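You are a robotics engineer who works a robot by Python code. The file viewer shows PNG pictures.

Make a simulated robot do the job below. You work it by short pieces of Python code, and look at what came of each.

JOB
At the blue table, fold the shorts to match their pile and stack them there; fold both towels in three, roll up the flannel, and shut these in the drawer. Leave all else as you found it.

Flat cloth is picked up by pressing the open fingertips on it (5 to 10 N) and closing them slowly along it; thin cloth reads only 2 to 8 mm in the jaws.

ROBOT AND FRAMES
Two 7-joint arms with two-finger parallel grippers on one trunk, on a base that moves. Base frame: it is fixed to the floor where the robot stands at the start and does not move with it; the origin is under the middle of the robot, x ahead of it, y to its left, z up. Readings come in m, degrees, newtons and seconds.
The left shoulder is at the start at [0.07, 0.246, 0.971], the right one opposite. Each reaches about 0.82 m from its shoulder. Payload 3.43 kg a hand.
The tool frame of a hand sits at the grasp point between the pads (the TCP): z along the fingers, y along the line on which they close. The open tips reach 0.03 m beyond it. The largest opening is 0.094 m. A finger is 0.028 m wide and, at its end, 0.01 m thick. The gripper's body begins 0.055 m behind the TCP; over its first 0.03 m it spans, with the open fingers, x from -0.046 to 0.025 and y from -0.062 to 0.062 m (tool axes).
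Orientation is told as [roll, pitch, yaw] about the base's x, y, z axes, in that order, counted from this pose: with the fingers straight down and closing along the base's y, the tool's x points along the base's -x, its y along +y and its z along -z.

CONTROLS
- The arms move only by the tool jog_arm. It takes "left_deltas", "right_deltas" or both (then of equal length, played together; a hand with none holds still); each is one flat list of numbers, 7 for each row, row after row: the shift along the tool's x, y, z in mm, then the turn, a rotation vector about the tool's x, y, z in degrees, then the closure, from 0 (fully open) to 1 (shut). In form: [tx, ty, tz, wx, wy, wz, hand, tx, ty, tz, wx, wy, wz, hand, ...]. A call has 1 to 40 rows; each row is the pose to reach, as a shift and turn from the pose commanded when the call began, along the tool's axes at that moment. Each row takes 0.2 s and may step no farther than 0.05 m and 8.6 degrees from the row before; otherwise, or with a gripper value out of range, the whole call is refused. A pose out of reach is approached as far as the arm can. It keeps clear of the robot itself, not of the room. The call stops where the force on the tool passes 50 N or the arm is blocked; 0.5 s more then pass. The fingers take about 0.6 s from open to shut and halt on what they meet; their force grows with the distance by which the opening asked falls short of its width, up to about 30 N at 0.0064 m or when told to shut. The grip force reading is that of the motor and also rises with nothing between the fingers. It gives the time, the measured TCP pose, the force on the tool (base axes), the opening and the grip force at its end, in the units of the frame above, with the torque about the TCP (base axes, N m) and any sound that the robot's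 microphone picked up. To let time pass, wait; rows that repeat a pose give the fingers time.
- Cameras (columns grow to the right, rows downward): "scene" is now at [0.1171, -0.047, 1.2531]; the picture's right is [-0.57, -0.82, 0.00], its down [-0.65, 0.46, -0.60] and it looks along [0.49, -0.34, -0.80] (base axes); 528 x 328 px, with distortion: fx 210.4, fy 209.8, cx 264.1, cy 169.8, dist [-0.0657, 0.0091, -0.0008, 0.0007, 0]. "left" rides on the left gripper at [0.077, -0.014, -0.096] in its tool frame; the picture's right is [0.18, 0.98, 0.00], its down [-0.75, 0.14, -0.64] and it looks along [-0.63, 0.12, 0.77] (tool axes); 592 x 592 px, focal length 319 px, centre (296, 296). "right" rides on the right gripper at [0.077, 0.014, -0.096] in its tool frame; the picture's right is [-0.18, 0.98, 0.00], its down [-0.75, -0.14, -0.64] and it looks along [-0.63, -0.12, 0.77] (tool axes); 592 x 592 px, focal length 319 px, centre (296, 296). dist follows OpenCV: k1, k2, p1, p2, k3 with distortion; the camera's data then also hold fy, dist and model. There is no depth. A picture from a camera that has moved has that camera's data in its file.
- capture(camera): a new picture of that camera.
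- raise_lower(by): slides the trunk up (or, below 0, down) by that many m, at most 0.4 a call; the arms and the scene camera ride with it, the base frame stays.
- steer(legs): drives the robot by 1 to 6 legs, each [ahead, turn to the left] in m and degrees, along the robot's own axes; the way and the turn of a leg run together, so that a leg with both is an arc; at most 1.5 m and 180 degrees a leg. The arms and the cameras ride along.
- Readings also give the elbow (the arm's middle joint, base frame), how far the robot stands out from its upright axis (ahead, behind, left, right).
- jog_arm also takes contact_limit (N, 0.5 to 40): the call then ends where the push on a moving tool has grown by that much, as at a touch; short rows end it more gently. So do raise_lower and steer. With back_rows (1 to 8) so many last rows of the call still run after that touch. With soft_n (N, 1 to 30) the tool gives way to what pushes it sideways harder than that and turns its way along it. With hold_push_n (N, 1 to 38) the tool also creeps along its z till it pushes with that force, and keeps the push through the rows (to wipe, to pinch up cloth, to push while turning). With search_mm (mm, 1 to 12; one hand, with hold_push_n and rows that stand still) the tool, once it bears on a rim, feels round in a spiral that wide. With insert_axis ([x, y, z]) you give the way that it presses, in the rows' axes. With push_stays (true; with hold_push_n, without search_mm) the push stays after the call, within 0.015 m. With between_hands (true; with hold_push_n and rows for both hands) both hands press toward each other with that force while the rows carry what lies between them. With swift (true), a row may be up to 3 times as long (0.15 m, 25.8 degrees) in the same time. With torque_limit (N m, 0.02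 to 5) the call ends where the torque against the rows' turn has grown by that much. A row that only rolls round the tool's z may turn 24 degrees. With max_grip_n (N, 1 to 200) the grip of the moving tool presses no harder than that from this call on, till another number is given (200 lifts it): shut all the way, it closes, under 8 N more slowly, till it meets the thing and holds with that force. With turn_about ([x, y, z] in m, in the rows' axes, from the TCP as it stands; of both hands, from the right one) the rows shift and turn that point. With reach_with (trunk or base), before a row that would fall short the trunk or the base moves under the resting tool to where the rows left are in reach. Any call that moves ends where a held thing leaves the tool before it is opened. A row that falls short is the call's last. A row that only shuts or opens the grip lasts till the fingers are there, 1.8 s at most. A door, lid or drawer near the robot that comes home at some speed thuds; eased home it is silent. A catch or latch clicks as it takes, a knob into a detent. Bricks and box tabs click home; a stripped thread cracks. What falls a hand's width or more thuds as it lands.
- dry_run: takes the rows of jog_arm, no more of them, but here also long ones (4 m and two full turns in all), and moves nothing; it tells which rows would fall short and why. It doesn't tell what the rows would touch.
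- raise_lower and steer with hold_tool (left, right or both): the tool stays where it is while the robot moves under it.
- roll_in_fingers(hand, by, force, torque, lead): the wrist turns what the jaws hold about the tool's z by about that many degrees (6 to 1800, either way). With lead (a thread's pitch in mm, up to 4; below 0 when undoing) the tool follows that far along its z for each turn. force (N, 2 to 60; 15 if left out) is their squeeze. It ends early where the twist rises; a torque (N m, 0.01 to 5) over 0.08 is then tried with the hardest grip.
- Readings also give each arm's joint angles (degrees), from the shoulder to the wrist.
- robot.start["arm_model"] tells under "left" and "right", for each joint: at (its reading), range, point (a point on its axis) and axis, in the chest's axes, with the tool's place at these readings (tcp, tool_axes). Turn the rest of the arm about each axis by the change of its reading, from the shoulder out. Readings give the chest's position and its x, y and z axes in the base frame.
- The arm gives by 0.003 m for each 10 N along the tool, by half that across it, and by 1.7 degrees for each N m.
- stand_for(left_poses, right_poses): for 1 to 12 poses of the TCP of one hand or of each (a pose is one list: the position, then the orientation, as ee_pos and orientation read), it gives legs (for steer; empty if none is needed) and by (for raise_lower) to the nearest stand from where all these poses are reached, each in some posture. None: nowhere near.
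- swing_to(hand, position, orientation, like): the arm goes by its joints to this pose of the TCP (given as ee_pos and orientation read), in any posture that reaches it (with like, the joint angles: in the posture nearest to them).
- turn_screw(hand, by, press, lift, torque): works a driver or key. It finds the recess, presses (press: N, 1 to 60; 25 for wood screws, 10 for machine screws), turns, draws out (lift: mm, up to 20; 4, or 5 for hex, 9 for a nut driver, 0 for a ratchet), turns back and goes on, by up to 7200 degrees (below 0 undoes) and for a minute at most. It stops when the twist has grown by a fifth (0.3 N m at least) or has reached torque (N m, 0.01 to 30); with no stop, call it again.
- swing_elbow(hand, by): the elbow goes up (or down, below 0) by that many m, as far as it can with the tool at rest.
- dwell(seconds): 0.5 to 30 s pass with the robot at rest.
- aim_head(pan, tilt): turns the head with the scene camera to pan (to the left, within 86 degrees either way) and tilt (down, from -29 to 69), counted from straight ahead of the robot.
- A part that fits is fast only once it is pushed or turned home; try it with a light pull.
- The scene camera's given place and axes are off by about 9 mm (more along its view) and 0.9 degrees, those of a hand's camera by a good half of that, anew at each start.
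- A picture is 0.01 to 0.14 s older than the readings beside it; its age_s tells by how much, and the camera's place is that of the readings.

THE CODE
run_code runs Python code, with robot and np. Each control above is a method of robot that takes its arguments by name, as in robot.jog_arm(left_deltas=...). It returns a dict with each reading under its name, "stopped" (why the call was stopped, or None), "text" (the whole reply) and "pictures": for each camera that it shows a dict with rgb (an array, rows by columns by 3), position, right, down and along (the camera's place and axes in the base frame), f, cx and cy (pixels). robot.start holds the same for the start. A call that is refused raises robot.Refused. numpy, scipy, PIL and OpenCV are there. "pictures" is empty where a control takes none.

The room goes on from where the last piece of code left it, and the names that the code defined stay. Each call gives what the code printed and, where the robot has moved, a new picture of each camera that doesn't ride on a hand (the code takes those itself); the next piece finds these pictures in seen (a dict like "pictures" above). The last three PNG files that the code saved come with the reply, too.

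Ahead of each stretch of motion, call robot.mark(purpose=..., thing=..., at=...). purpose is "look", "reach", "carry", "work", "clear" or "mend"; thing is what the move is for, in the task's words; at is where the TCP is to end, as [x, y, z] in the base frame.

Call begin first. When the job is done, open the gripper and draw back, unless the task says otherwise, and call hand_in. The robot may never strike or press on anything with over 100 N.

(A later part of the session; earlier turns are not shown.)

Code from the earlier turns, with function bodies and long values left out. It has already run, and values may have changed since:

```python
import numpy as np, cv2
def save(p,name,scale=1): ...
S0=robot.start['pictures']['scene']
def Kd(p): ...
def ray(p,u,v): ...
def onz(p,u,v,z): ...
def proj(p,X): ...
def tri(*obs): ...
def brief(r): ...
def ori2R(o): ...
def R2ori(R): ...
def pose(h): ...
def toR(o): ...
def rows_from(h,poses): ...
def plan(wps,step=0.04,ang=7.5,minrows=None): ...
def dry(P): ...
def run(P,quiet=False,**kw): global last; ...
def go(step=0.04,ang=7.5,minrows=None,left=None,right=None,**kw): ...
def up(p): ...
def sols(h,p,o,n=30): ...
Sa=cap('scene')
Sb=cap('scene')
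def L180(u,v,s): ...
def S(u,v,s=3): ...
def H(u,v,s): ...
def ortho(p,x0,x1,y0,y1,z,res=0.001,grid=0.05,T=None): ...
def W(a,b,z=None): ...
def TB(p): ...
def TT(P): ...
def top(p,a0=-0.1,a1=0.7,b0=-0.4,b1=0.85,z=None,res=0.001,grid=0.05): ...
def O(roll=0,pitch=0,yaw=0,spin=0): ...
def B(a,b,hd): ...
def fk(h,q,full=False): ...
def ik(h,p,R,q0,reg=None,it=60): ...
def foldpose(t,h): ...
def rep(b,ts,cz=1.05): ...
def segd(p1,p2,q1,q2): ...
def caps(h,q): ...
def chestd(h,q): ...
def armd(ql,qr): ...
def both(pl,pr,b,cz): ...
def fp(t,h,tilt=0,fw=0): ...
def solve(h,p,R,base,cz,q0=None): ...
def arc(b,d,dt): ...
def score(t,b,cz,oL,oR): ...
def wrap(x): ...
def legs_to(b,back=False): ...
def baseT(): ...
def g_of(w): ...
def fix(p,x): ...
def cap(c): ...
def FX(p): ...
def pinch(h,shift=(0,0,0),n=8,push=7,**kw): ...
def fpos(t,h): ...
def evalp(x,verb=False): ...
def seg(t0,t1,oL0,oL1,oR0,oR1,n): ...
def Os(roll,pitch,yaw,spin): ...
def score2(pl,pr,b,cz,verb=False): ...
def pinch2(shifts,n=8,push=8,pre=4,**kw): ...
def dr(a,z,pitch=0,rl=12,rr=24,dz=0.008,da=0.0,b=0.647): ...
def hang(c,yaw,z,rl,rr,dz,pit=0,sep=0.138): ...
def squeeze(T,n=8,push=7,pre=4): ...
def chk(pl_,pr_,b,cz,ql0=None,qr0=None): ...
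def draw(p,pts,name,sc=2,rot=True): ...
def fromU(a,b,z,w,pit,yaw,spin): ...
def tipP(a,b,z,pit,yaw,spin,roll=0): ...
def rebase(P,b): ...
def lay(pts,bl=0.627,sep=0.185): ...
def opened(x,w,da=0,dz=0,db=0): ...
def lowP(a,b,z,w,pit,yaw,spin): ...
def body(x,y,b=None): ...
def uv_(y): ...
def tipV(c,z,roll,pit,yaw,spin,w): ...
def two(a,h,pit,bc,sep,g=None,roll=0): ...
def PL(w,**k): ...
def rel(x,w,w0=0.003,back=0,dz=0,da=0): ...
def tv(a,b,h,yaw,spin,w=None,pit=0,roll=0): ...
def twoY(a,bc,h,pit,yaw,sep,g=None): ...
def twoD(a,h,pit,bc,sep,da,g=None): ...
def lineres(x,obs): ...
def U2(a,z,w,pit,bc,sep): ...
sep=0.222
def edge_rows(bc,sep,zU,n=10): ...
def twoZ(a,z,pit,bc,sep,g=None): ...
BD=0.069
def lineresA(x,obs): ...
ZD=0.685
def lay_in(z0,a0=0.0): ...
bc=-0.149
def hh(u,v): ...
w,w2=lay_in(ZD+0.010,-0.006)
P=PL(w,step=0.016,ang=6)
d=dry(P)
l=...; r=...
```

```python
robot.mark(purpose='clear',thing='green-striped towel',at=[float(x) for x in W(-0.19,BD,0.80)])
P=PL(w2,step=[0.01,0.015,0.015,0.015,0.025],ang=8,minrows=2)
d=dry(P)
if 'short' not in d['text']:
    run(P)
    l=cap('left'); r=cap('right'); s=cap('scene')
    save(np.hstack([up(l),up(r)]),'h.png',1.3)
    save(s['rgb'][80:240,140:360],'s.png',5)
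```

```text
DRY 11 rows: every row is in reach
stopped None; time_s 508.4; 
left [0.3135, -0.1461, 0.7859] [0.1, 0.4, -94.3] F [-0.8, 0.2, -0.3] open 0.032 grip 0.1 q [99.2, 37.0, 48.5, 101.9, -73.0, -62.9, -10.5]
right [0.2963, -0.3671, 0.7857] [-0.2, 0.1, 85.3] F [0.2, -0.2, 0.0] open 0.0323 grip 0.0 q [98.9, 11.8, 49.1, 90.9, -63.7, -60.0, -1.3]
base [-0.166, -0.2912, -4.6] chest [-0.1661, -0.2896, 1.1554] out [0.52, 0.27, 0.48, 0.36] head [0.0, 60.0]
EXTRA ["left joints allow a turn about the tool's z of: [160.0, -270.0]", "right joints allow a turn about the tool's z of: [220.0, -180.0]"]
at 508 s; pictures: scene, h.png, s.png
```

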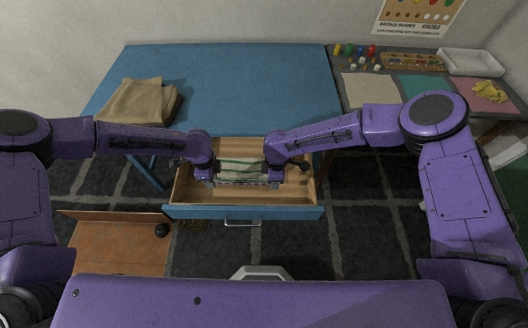

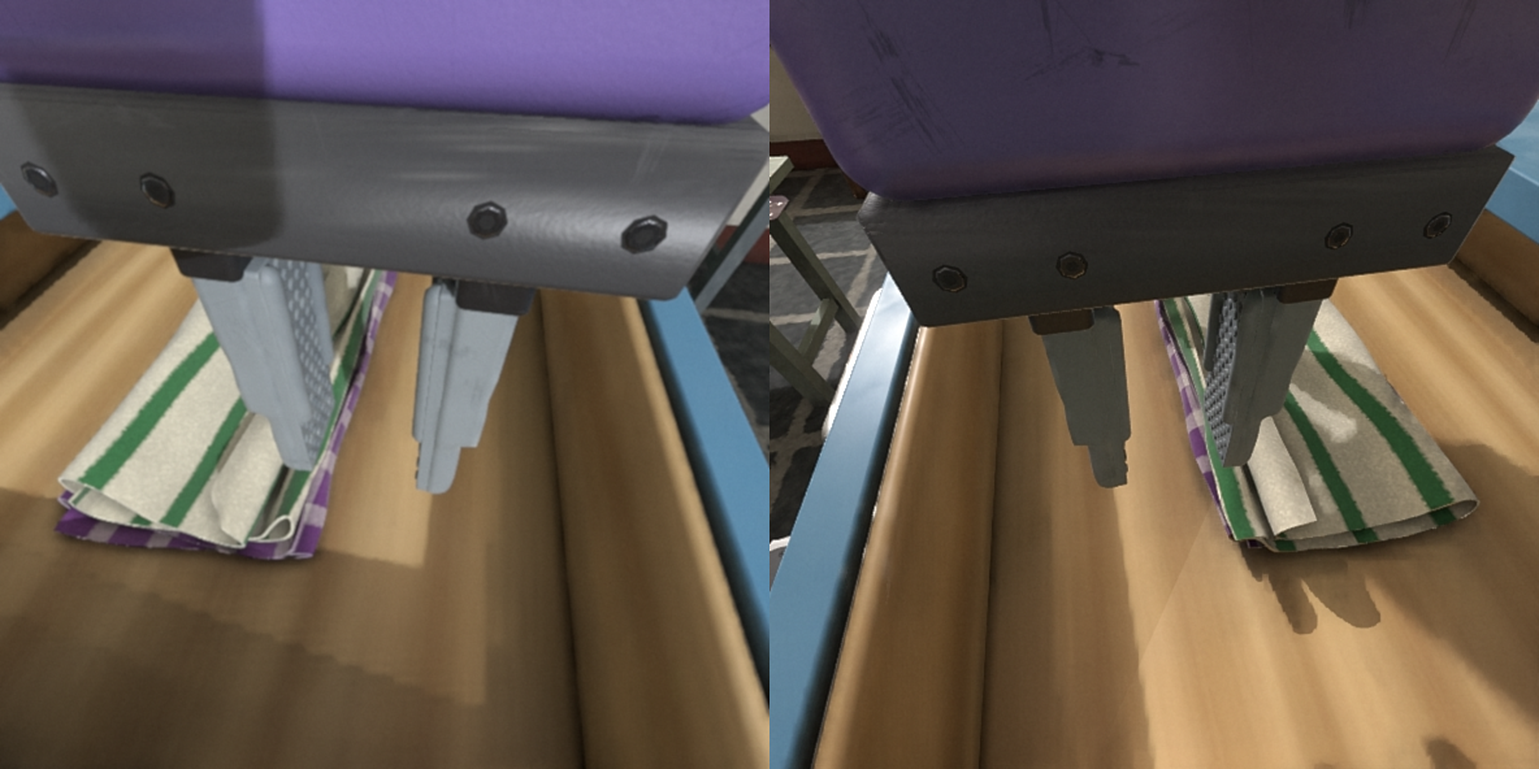

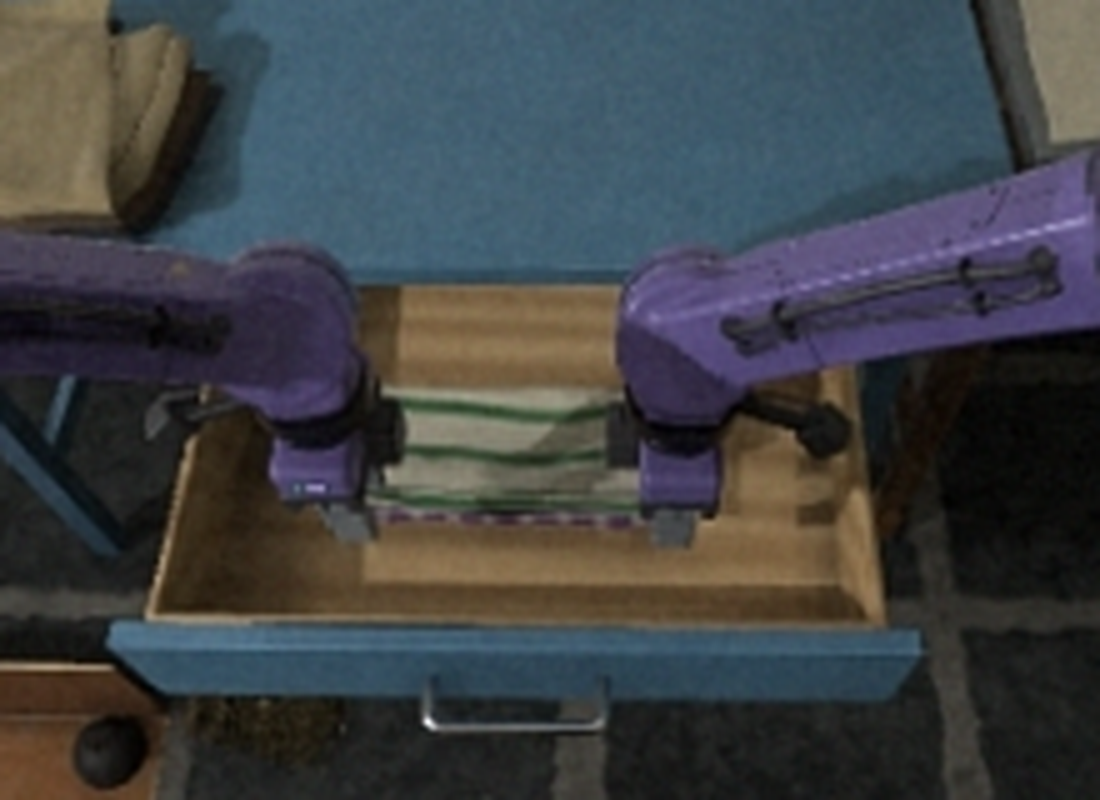

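```python
save(np.hstack([up(l)[280:450,20:280],up(r)[280:450,310:570]]),'h.png',3)
save(np.hstack([top(l,-0.22,-0.0,0.05,0.25,z=ZD+0.018,res=0.0003,grid=0.02),top(r,-0.22,-0.0,-0.12,0.08,z=ZD+0.018,res=0.0003,grid=0.02)]),'t.png')
```

```text
at 508 s; pictures: h.png, t.png
```

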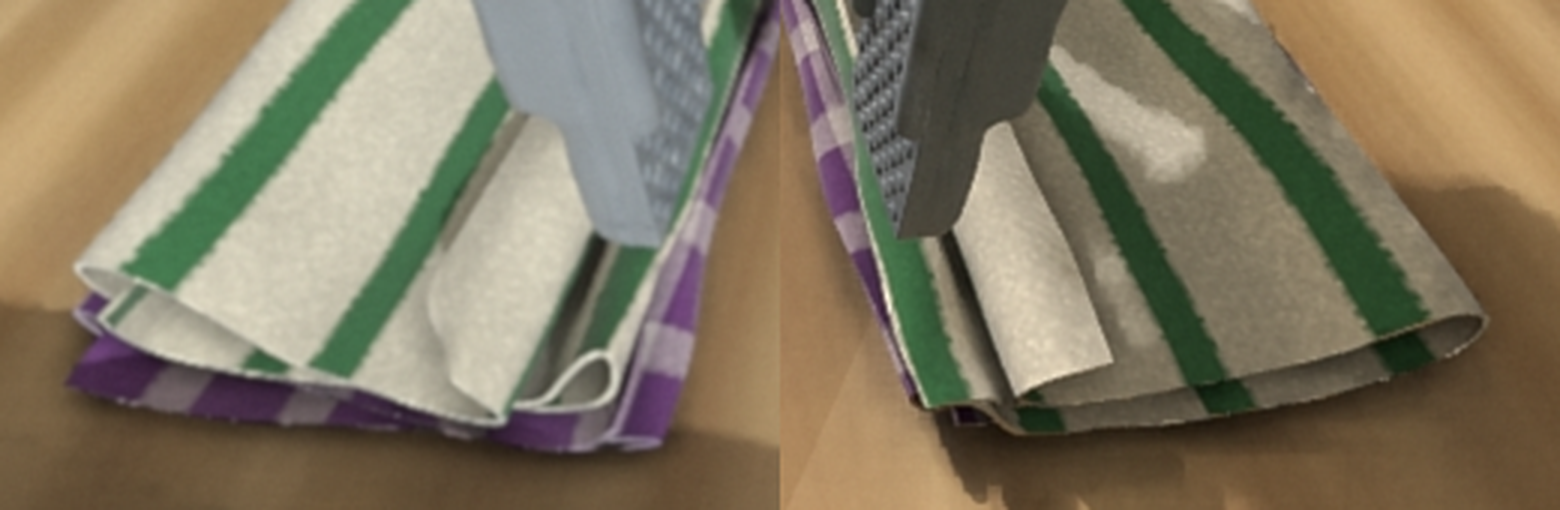

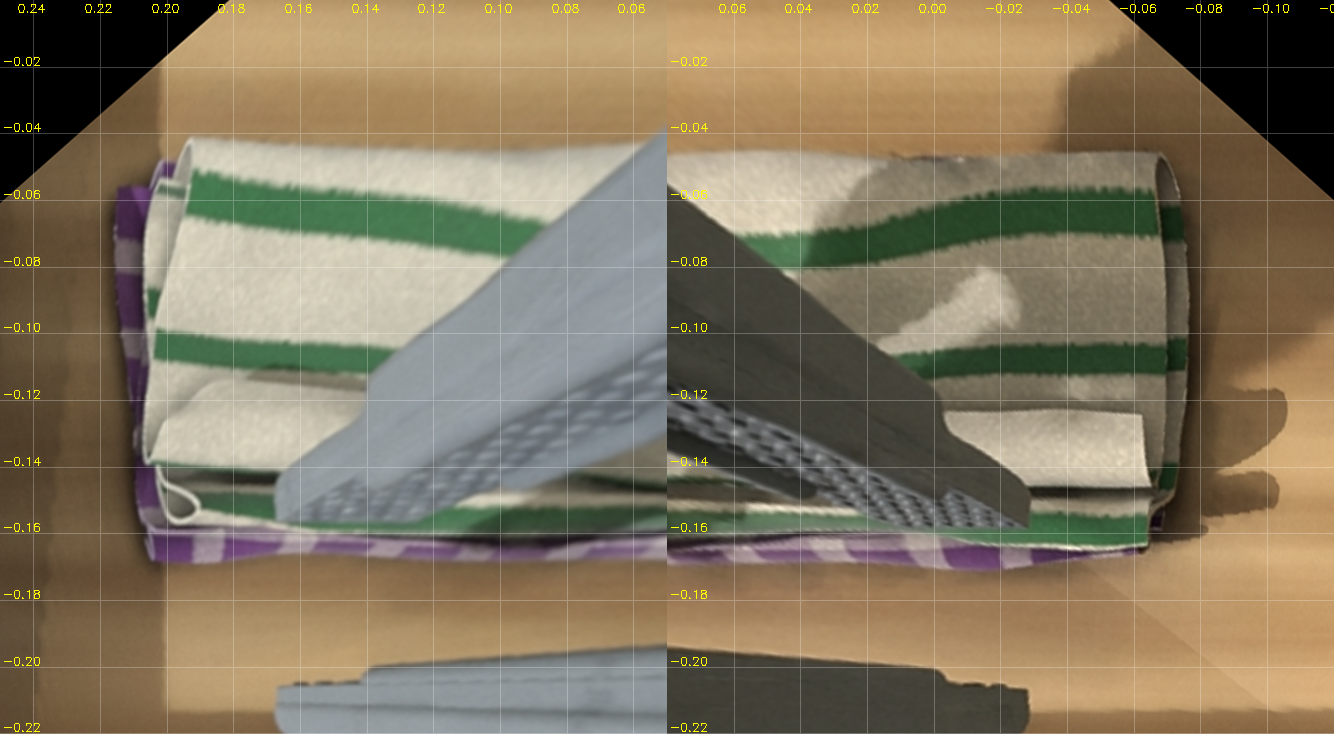

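```python
l0,r0=l,r
def farF(a,z,w,pit=0): return U2(a,z,w,pit,BD,sep) if pit<0 else twoZ(a-w/2,z,pit,BD,sep,g_of(w))
robot.mark(purpose='work',thing='green-striped towel (turn its curled corners flat)',at=[float(x) for x in W(-0.138,BD,ZD+0.04)])
P=PL([farF(-0.108,ZD+0.045,0.066),farF(-0.102,ZD+0.024,0.068),farF(-0.102,ZD+0.011,0.068)],step=[0.025,0.012,0.007],ang=6)
d=dry(P)
if 'short' not in d['text']:
    run(P)
    l=cap('left'); r=cap('right')
    save(np.hstack([up(l)[250:450,150:450],up(r)[250:450,140:440]]),'h.png',2.6)
```

```text
DRY 7 rows: every row is in reach
stopped None; time_s 510.2; 
left [0.3687, -0.1501, 0.7245] [-0.2, -0.2, -94.3] F [-0.1, 0.0, 0.2] open 0.069 grip 0.1 q [88.3, 28.0, 50.5, 80.2, -67.8, -58.4, -23.9]
right [0.3505, -0.3712, 0.7252] [0.1, 0.0, 85.7] F [0.6, -0.1, -0.1] open 0.0663 grip 0.1 q [86.2, 6.2, 50.8, 68.0, -60.6, -60.9, -15.1]
base [-0.166, -0.2912, -4.6] chest [-0.1662, -0.2898, 1.1541] out [0.58, 0.27, 0.44, 0.33] head [0.0, 60.0]
EXTRA ["left joints allow a turn about the tool's z of: [150.0, -270.0]", "right joints allow a turn about the tool's z of: [220.0, -160.0]"]
at 510 s; pictures: scene, h.png
```

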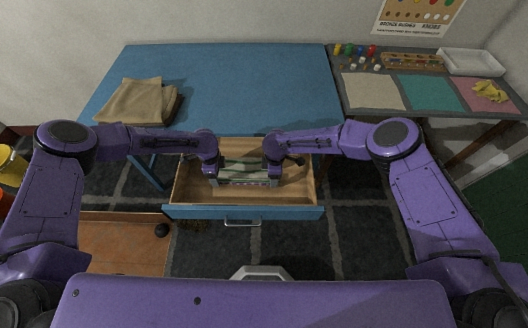

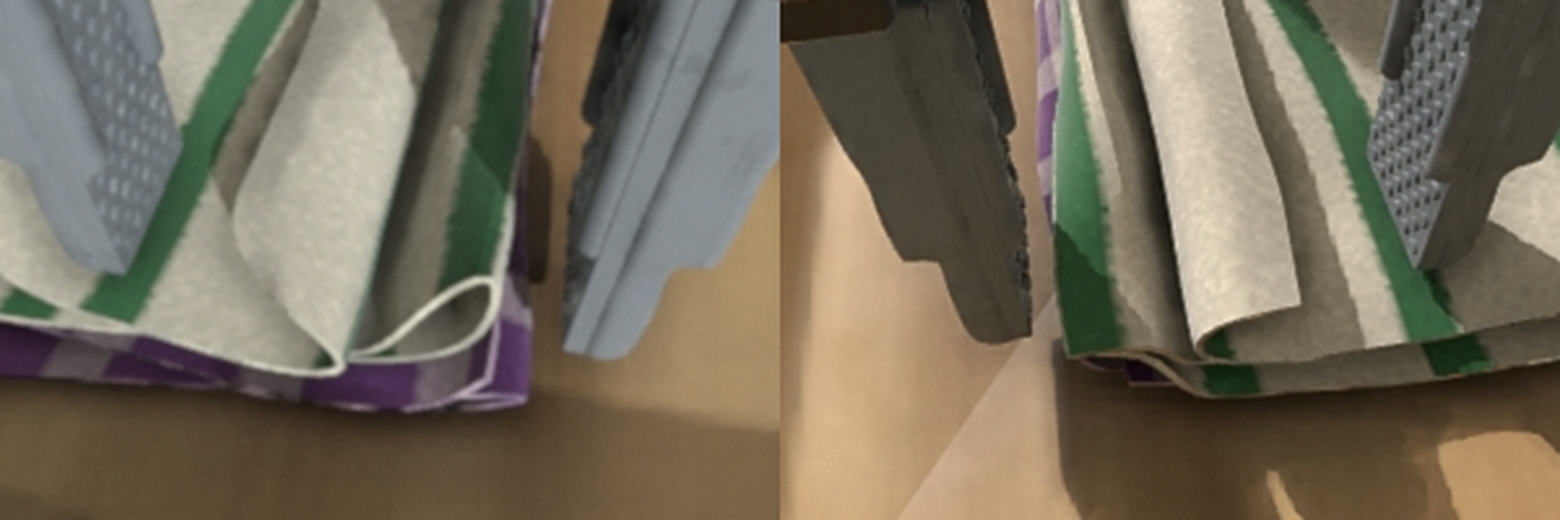

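```python
robot.mark(purpose='work',thing='green-striped towel (turn its curled corners flat)',at=[float(x) for x in W(-0.2,BD,ZD+0.09)])
P=PL([farF(-0.115,ZD+0.0135,0.066),farF(-0.145,ZD+0.0145,0.052),farF(-0.165,ZD+0.014,0.042),farF(-0.182,ZD+0.014,0.034),farF(-0.184,ZD+0.03,0.032),farF(-0.178,ZD+0.075,0.032)],step=[0.008,0.008,0.008,0.008,0.016,0.025],ang=6)
d=dry(P)
if 'short' not in d['text']:
    run(P)
    l=cap('left'); r=cap('right')
    save(np.hstack([up(l)[260:450,20:300],up(r)[260:450,290:570]]),'h.png',2.8)
```

```text
DRY 13 rows: every row is in reach
stopped None; time_s 513.3; 
left [0.3104, -0.1461, 0.7907] [0.1, -0.2, -94.2] F [-0.2, 0.3, -0.1] open 0.0309 grip 0.1 q [101.0, 37.3, 47.3, 103.4, -72.4, -62.0, -10.6]
right [0.2942, -0.3677, 0.7902] [0.2, 0.0, 85.6] F [0.2, -0.8, -0.7] open 0.0313 grip 0.2 q [99.6, 12.4, 49.4, 91.8, -62.8, -60.6, -1.7]
base [-0.1661, -0.2912, -4.6] chest [-0.166, -0.2898, 1.154] out [0.52, 0.27, 0.48, 0.36] head [0.0, 60.0]
EXTRA ["left joints allow a turn about the tool's z of: [160.0, -270.0]", "right joints allow a turn about the tool's z of: [220.0, -180.0]"]
at 513 s; pictures: scene, h.png
```

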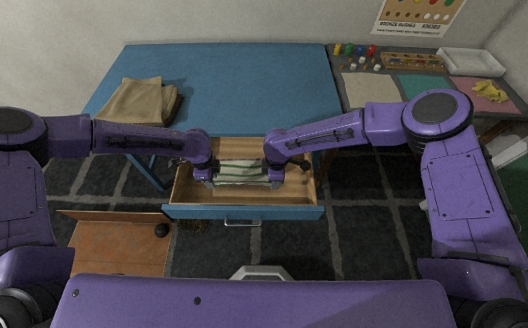

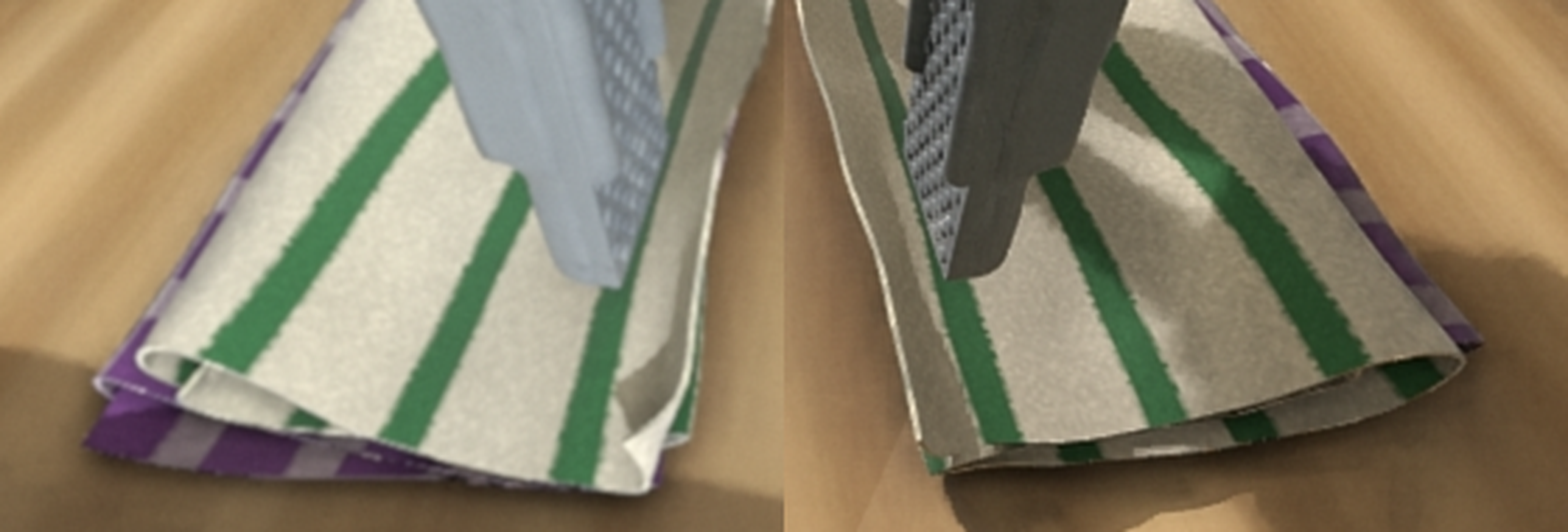

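```python
save(np.hstack([top(l,-0.22,-0.0,0.05,0.25,z=ZD+0.018,res=0.0003,grid=0.02),top(r,-0.22,-0.0,-0.12,0.08,z=ZD+0.018,res=0.0003,grid=0.02)]),'t.png')
save(Sa,'sa.png',3); save(Sb,'sb.png',3)
for n in ('Sa','Sb','Rb1'):
    p=globals()[n]; print(n,TB(p['position']),p['along'])
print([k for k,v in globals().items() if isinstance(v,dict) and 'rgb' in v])
```

```text
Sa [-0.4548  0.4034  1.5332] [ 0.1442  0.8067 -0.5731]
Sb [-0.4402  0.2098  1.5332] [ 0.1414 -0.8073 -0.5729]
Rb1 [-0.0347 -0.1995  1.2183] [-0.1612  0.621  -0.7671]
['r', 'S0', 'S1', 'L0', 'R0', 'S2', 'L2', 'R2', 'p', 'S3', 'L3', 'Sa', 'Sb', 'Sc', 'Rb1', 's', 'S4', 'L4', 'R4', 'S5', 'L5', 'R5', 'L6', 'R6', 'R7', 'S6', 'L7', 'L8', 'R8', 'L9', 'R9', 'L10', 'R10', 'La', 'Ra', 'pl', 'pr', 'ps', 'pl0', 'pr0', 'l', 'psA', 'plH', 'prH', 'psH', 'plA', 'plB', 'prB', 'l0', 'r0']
at 513 s; pictures: t.png, sa.png, sb.png
```

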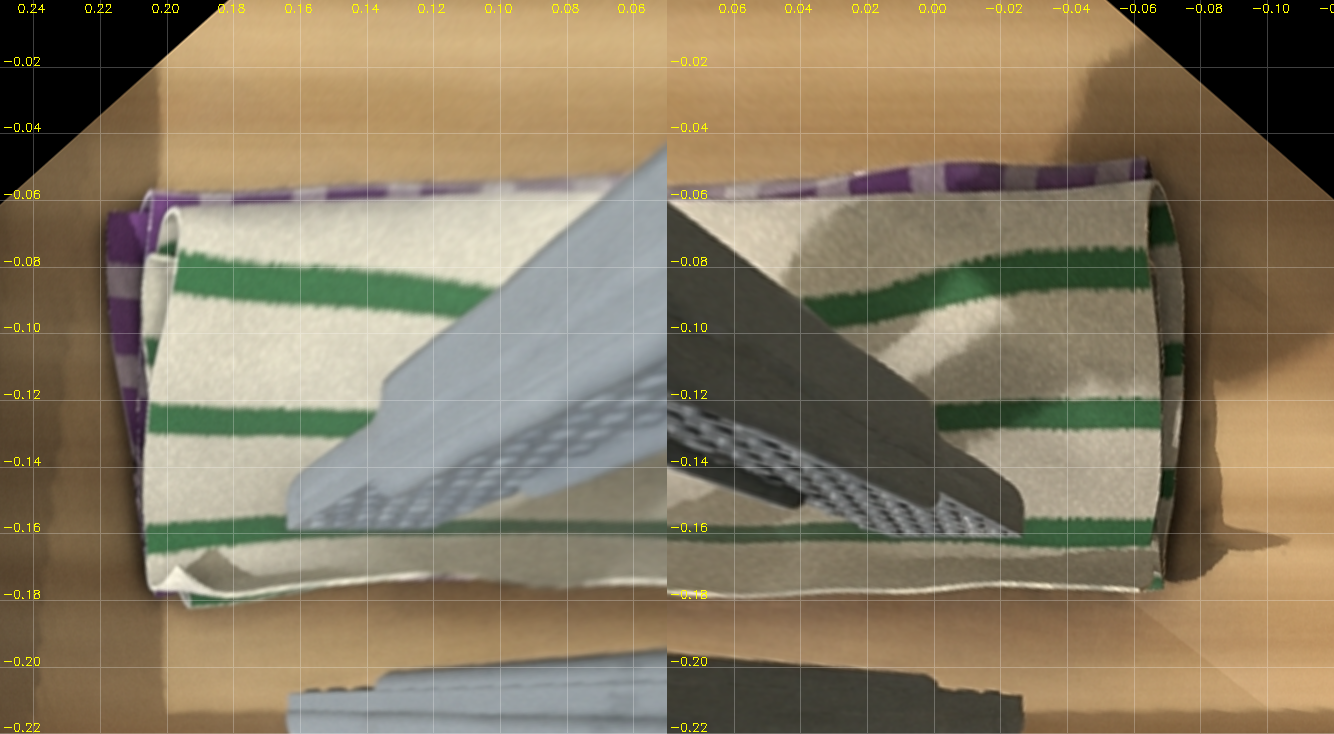

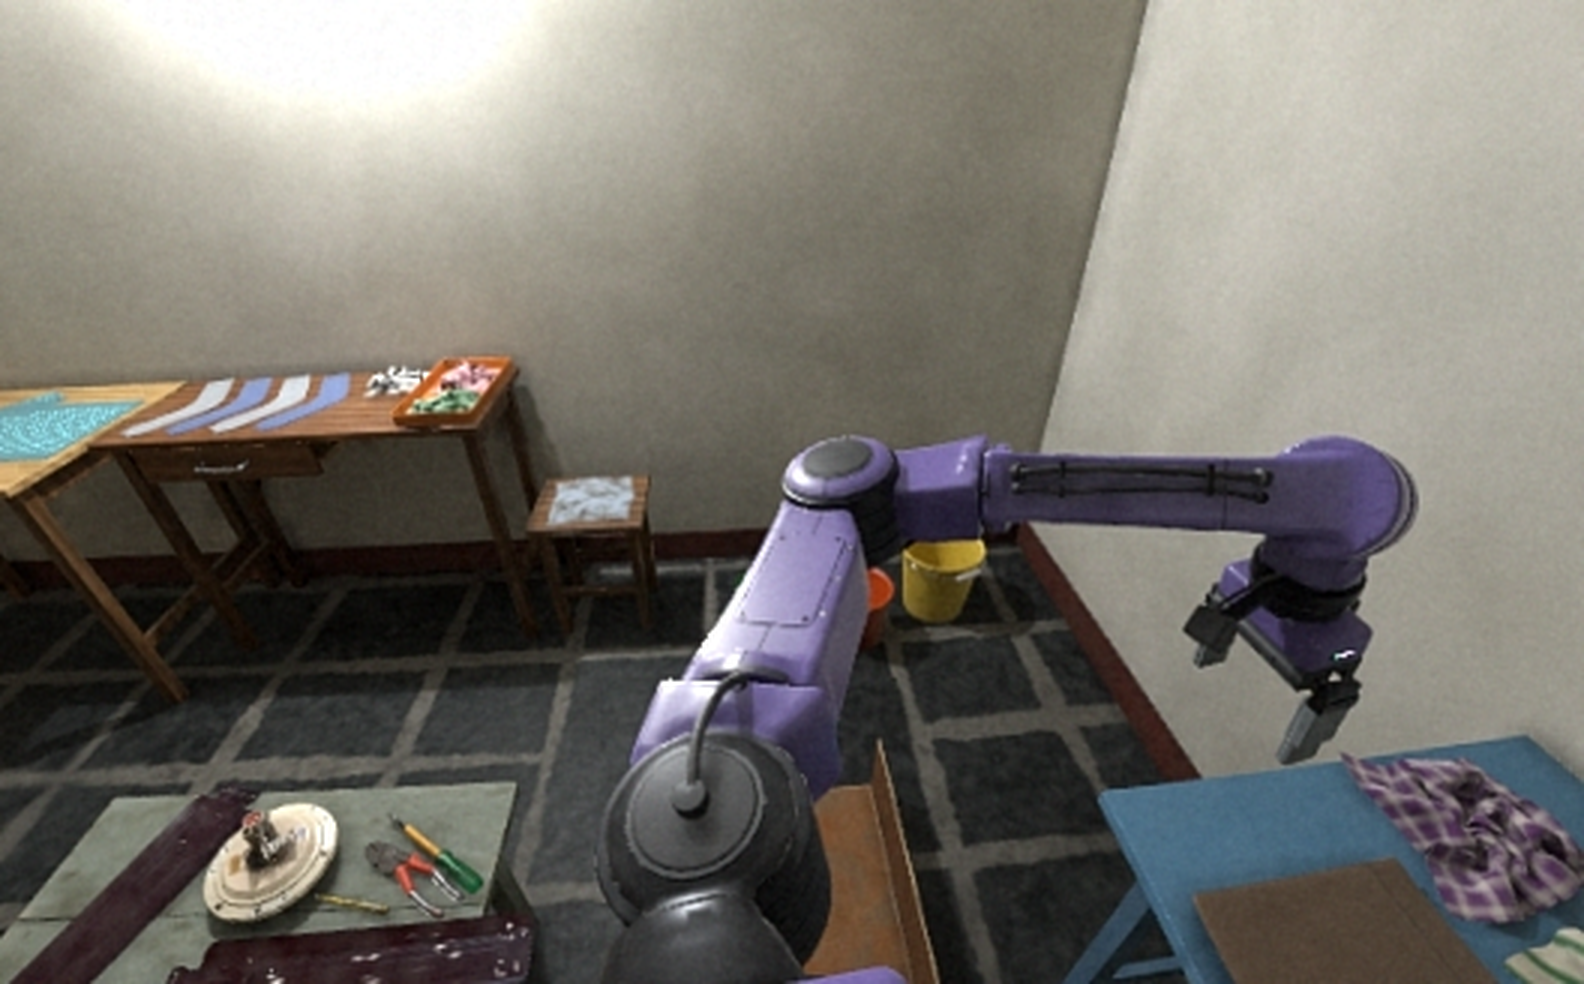

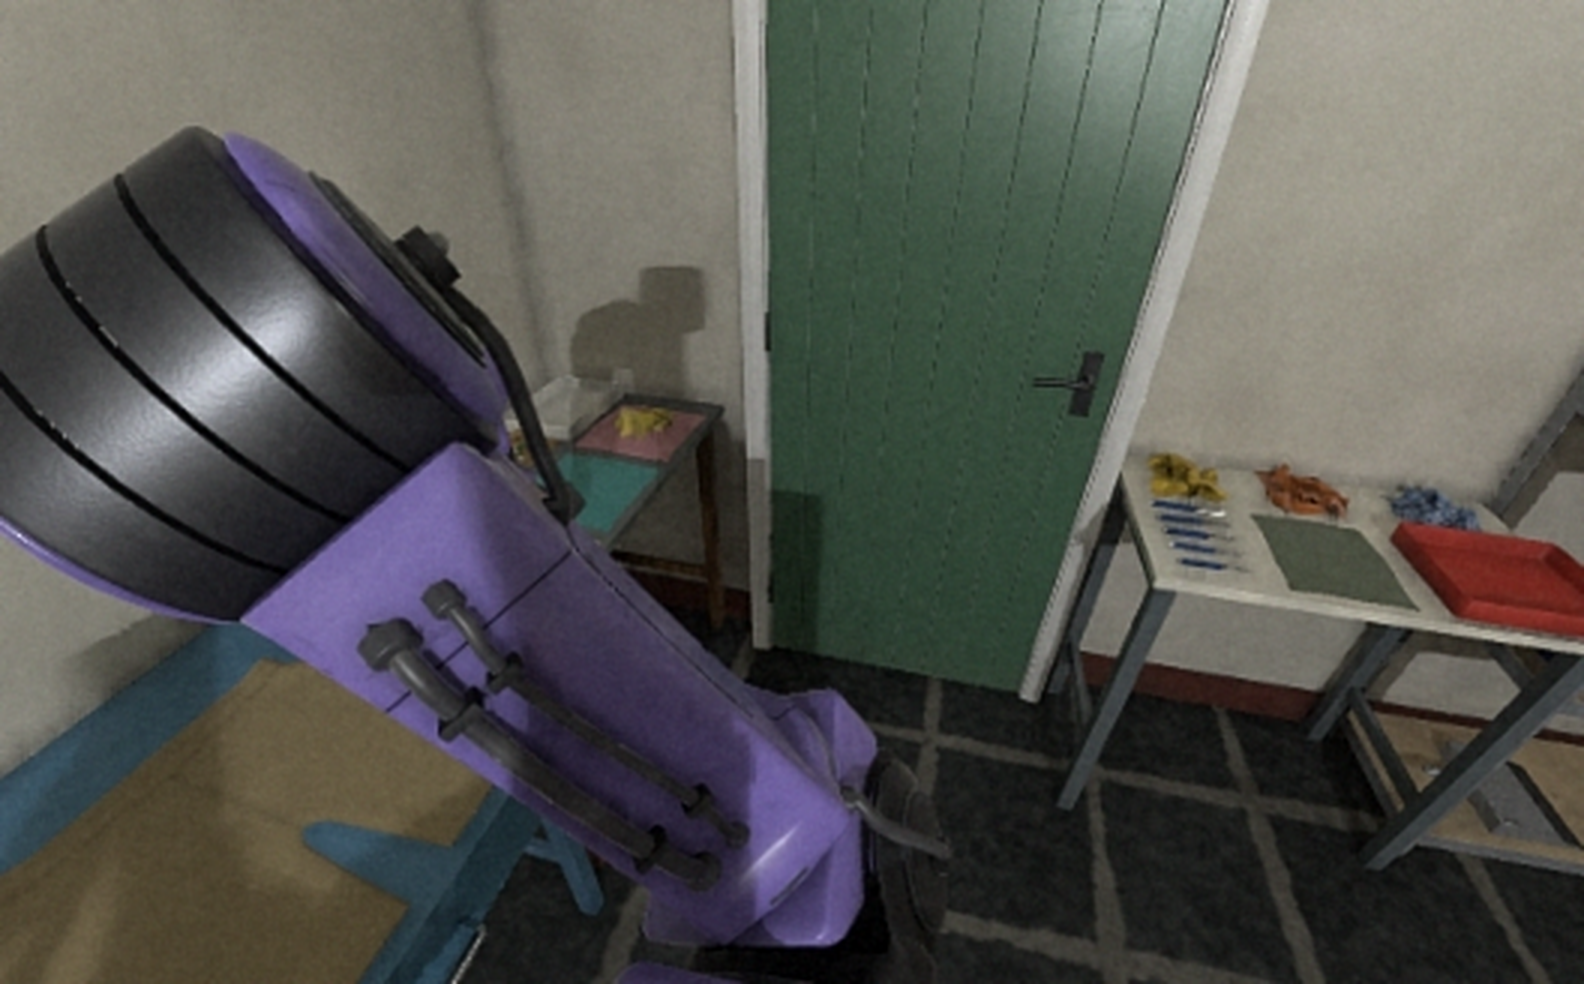

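```python
print(robot.start['text'][:1500])
save(Sa['rgb'][140:220,150:250],'z.png',12)
save(top(Sa,-2.2,0.8,0.2,2.8,z=0.0,res=0.003,grid=0.2),'t.png')
save(S0,'s0.png',3)
```

```text
time_s: 0.0
left_ee_pos: [0.4241, 0.0175, 0.8437]
left_orientation: [0.1, -0.1, 0.1]
left_contact_force: [0.0, 0.0, 0.0]
left_ft_torque: [0.0, 0.0, 0.0]
left_opening: 0.0938
left_grasp_force: 0.0
left_joint angles: [123.2, 20.7, 67.0, 105.6, 92.4, 87.7, -131.1]
left_elbow: [0.311, 0.3229, 1.115]
right_ee_pos: [0.3865, -0.4645, 0.9052]
right_orientation: [0.0, -0.1, 0.0]
right_contact_force: [0.0, 0.0, 0.0]
right_ft_torque: [0.0, 0.0, 0.0]
right_opening: 0.0938
right_grasp_force: 0.1
right_joint angles: [154.1, -12.5, -49.3, 111.0, 51.9, -75.0, -38.1]
right_elbow: [0.213, -0.205, 1.221]
trunk travel left (down, up): [-0.551, 0.289]
robot x, y, heading: [-0.0028, 0.0006, -0.0]
stands out: [0.48, 0.27, 0.39, 0.53]
chest position: [0.0001, -0.0001, 0.9706]
chest axes: [[1.0, 0.0, -0.0001], [0.0, 1.0, 0.0001], [0.0001, -0.0001, 1.0]]
head pan, tilt: [-35.0, 53.0]
at 513 s; pictures: z.png, t.png, s0.png
```

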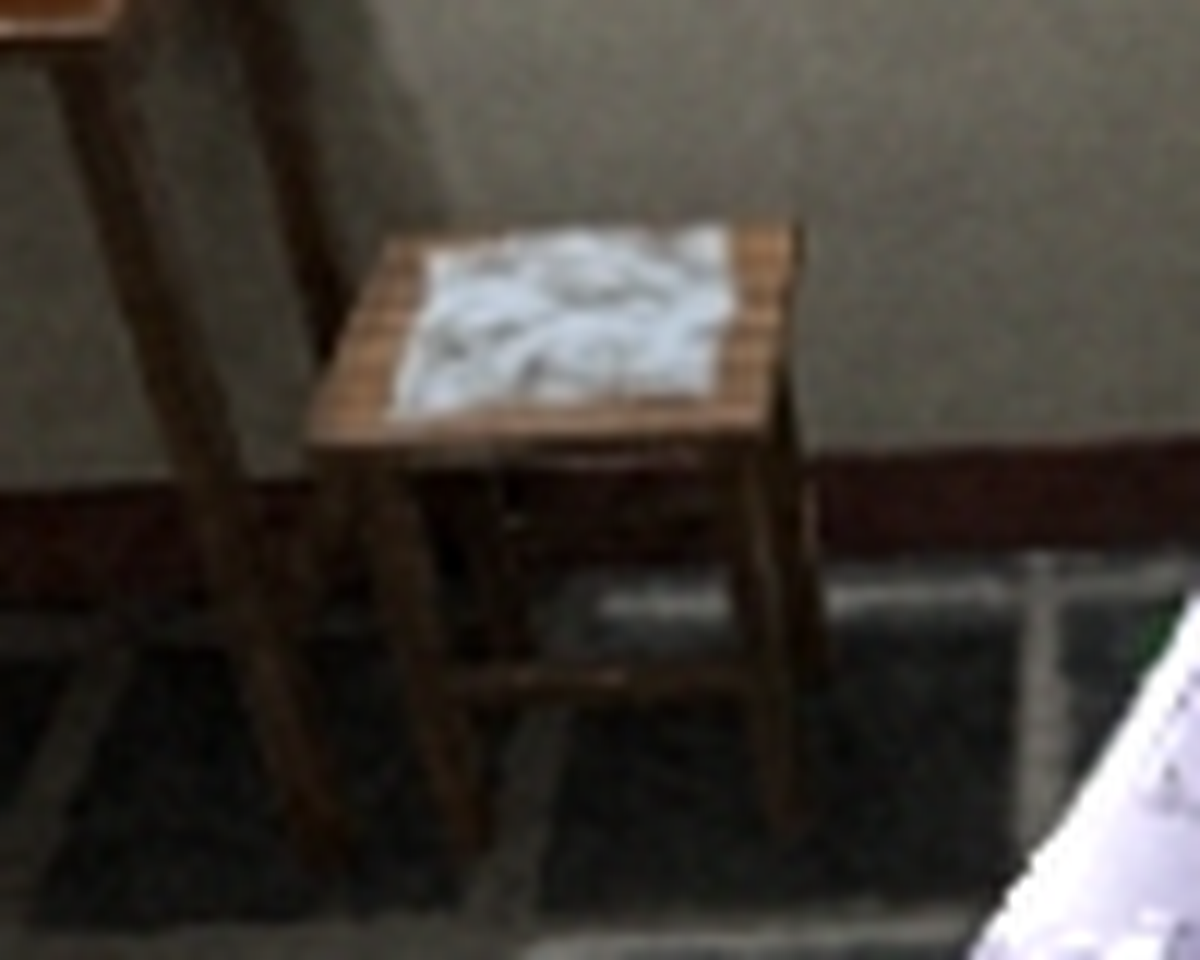

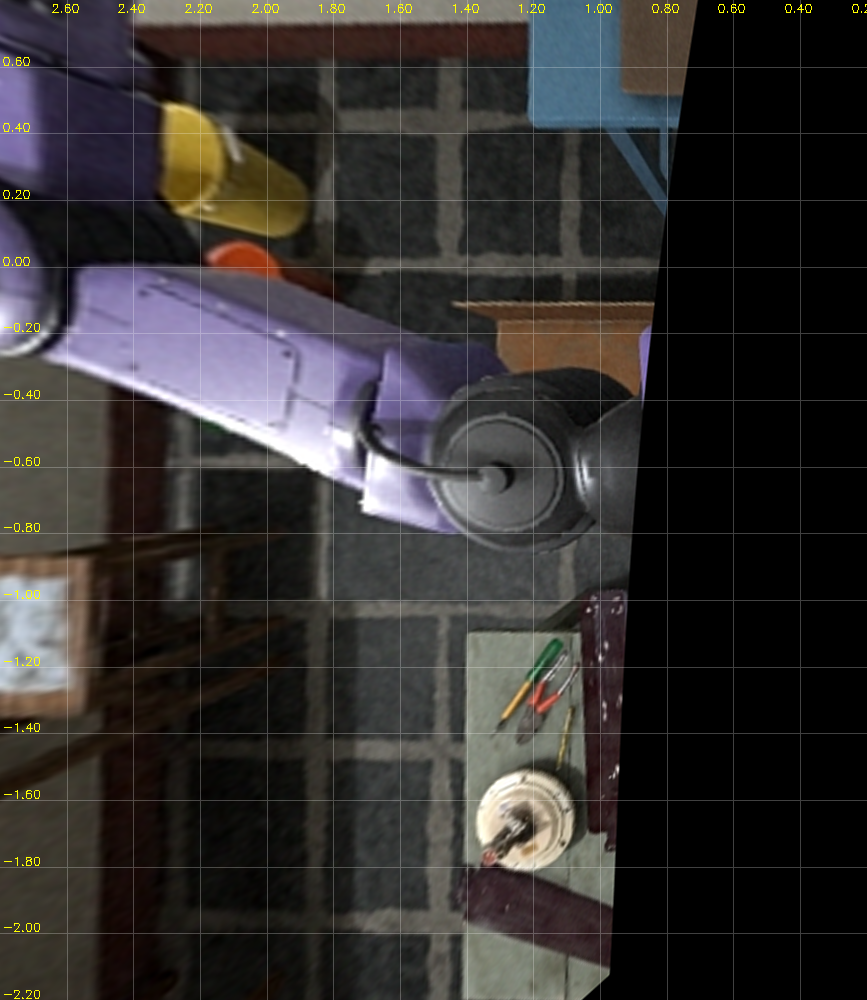

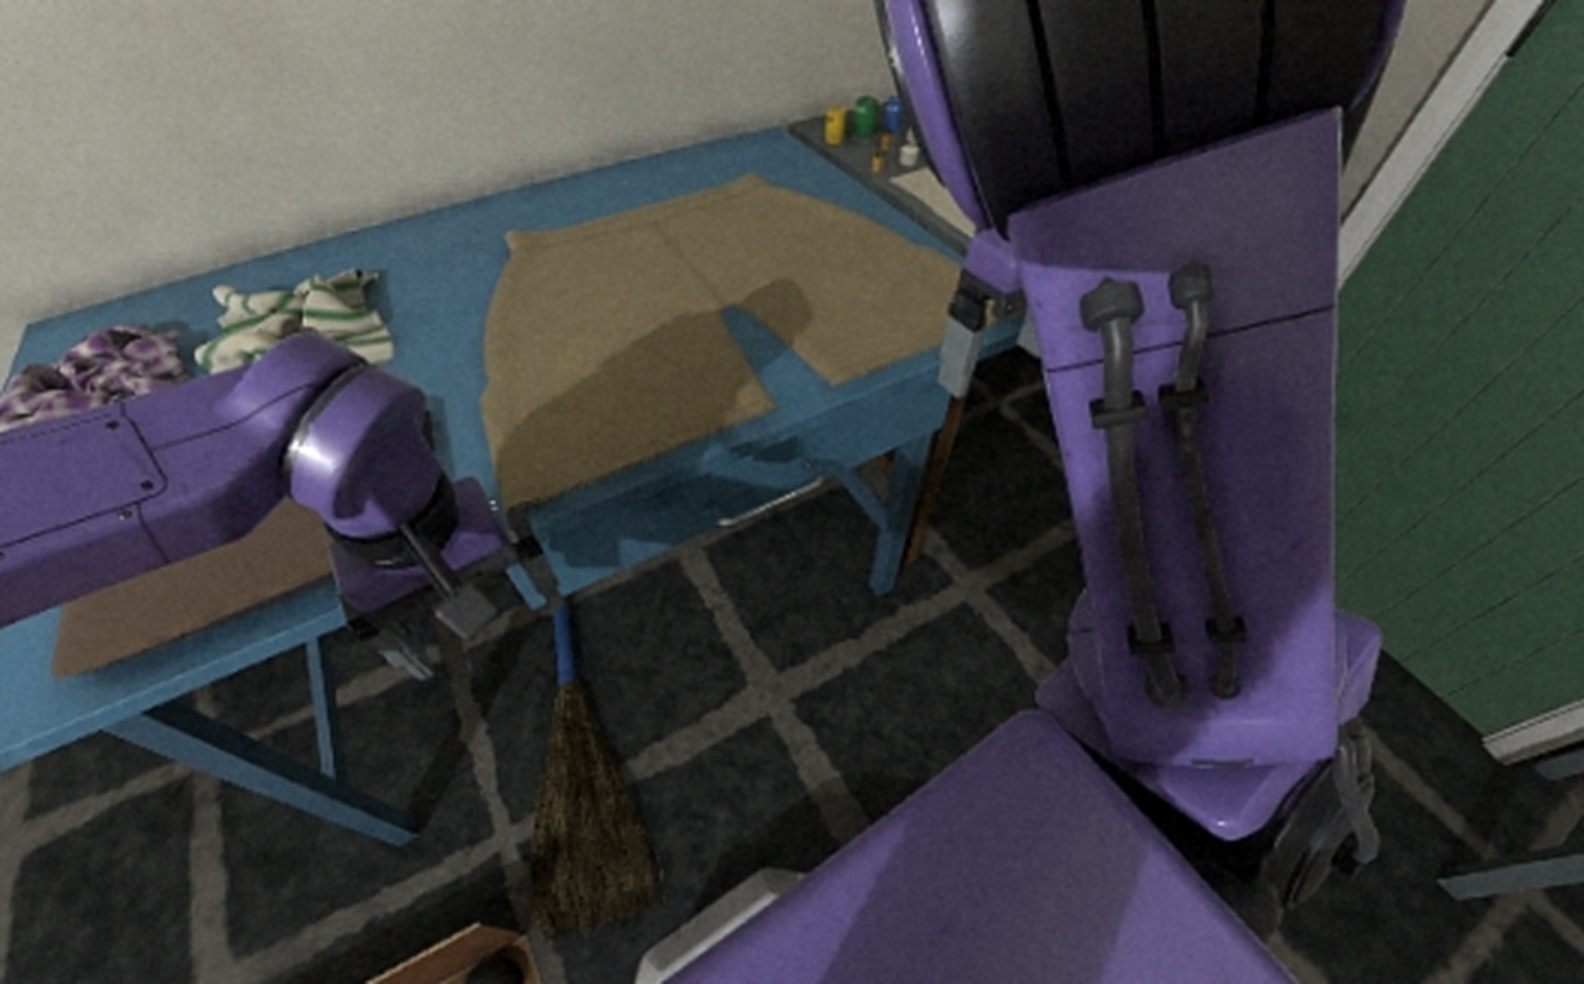

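```python
robot.mark(purpose='clear',thing='drawer',at=[float(x) for x in W(-0.30,0.0,0.95)])
w=[twoZ(-0.20,0.83,0,BD-0.005,sep+0.02,g_of(0.036)),twoZ(-0.25,0.895,-5,0.03,0.32,g_of(0.04)),twoZ(-0.28,0.92,-10,0.0,0.40,g_of(0.044))]
P=PL(w,step=0.035,ang=6)
d=dry(P)
print(chk(w[-1][0][:2],w[-1][1][:2],baseT(),1.155))
if 'short' not in d['text']:
    run(P)
    Sd=cap('scene'); save(Sd,'s.png',3)
```

```text
DRY 10 rows: every row is in reach
(0.0, 0.0, np.float64(0.065), np.float64(0.063), np.float64(0.28), array([163.,  12.,  12., 140., -42., -25., -32.]), array([162.,  11.,  13., 139., -41., -25., -32.]))
stopped None; time_s 516.1; 
left [0.2211, -0.1188, 0.9491] [9.7, 0.4, -94.7] F [-0.1, 1.3, 0.4] open 0.0439 grip 0.3 q [131.7, 59.8, 44.1, 139.4, -70.4, -79.6, 6.2]
right [0.1892, -0.5179, 0.9489] [-10.1, -0.1, 85.8] F [0.0, -0.2, -0.3] open 0.0442 grip 0.0 q [139.7, 55.3, 36.0, 139.8, -70.5, -71.9, 4.0]
base [-0.166, -0.2912, -4.6] chest [-0.1665, -0.2898, 1.1544] out [0.41, 0.27, 0.56, 0.55] head [0.0, 60.0]
EXTRA ["left joints allow a turn about the tool's z of: [180.0, -280.0]", "right joints allow a turn about the tool's z of: [280.0, -180.0]"]
at 516 s; pictures: scene, s.png
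```

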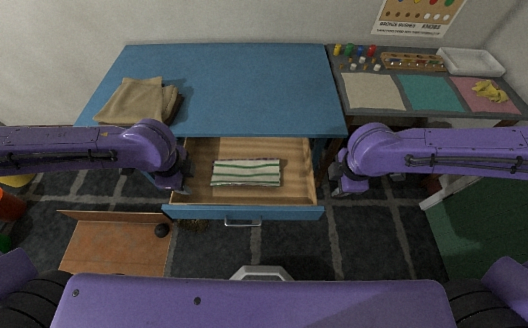

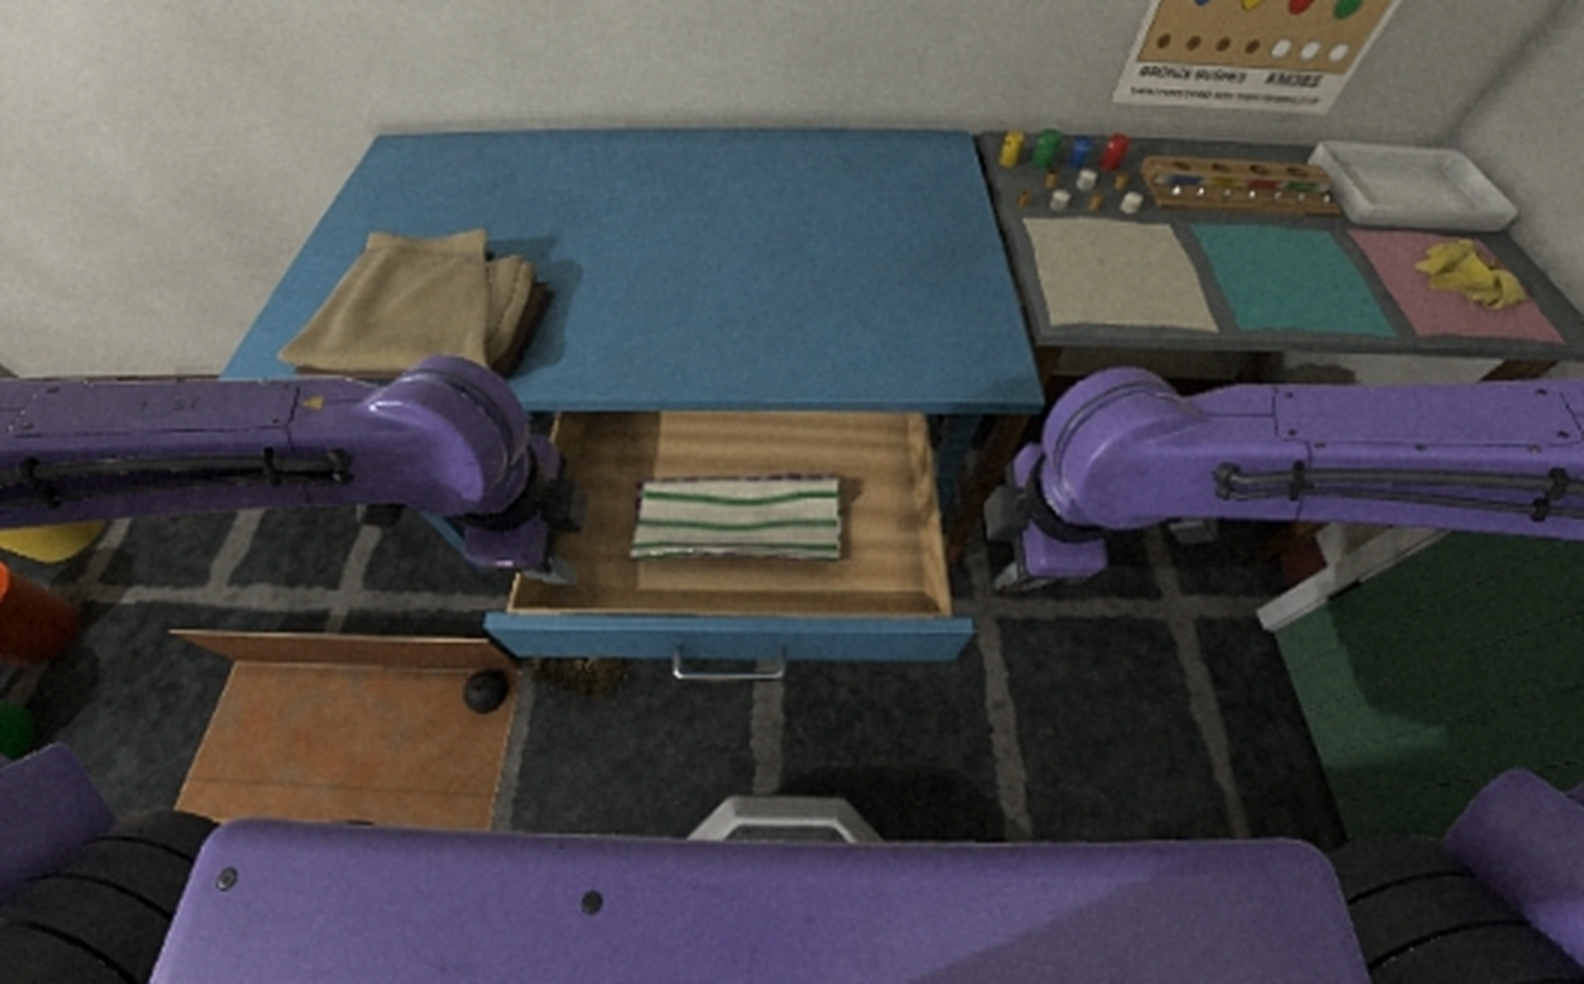

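```python
robot.mark(purpose='look',thing='flannel',at=[float(x) for x in W(-0.98,0.19,0.95)])
last=robot.aim_head(pan=0,tilt=38)
last=robot.steer(legs=[[0.0,150.0]]); brief(last); print(baseT())
Se=cap('scene'); save(Se,'s.png',3)
save(top(Se,-3.6,0.0,-1.4,2.6,z=0.0,res=0.004,grid=0.2),'t.png')
```

```text
stopped None; time_s 523.9; 
left [-0.5893, -0.2566, 0.9492] [9.7, 0.3, 57.0] F [-0.2, -1.1, 0.0] open 0.0439 grip 0.0 q [131.8, 59.8, 44.1, 139.3, -70.3, -79.5, 6.0]
right [-0.3717, 0.0794, 0.9488] [-10.1, -0.1, -122.6] F [0.7, 0.0, 0.3] open 0.0442 grip 0.1 q [139.6, 55.1, 36.0, 139.7, -70.5, -71.8, 4.0]
base [-0.1658, -0.2904, 147.2] chest [-0.1668, -0.2904, 1.1544] out [0.41, 0.27, 0.56, 0.55] head [0.0, 38.0]
[ -0.6577  -0.0009 151.6   ]
at 524 s; pictures: scene, s.png, t.png
```

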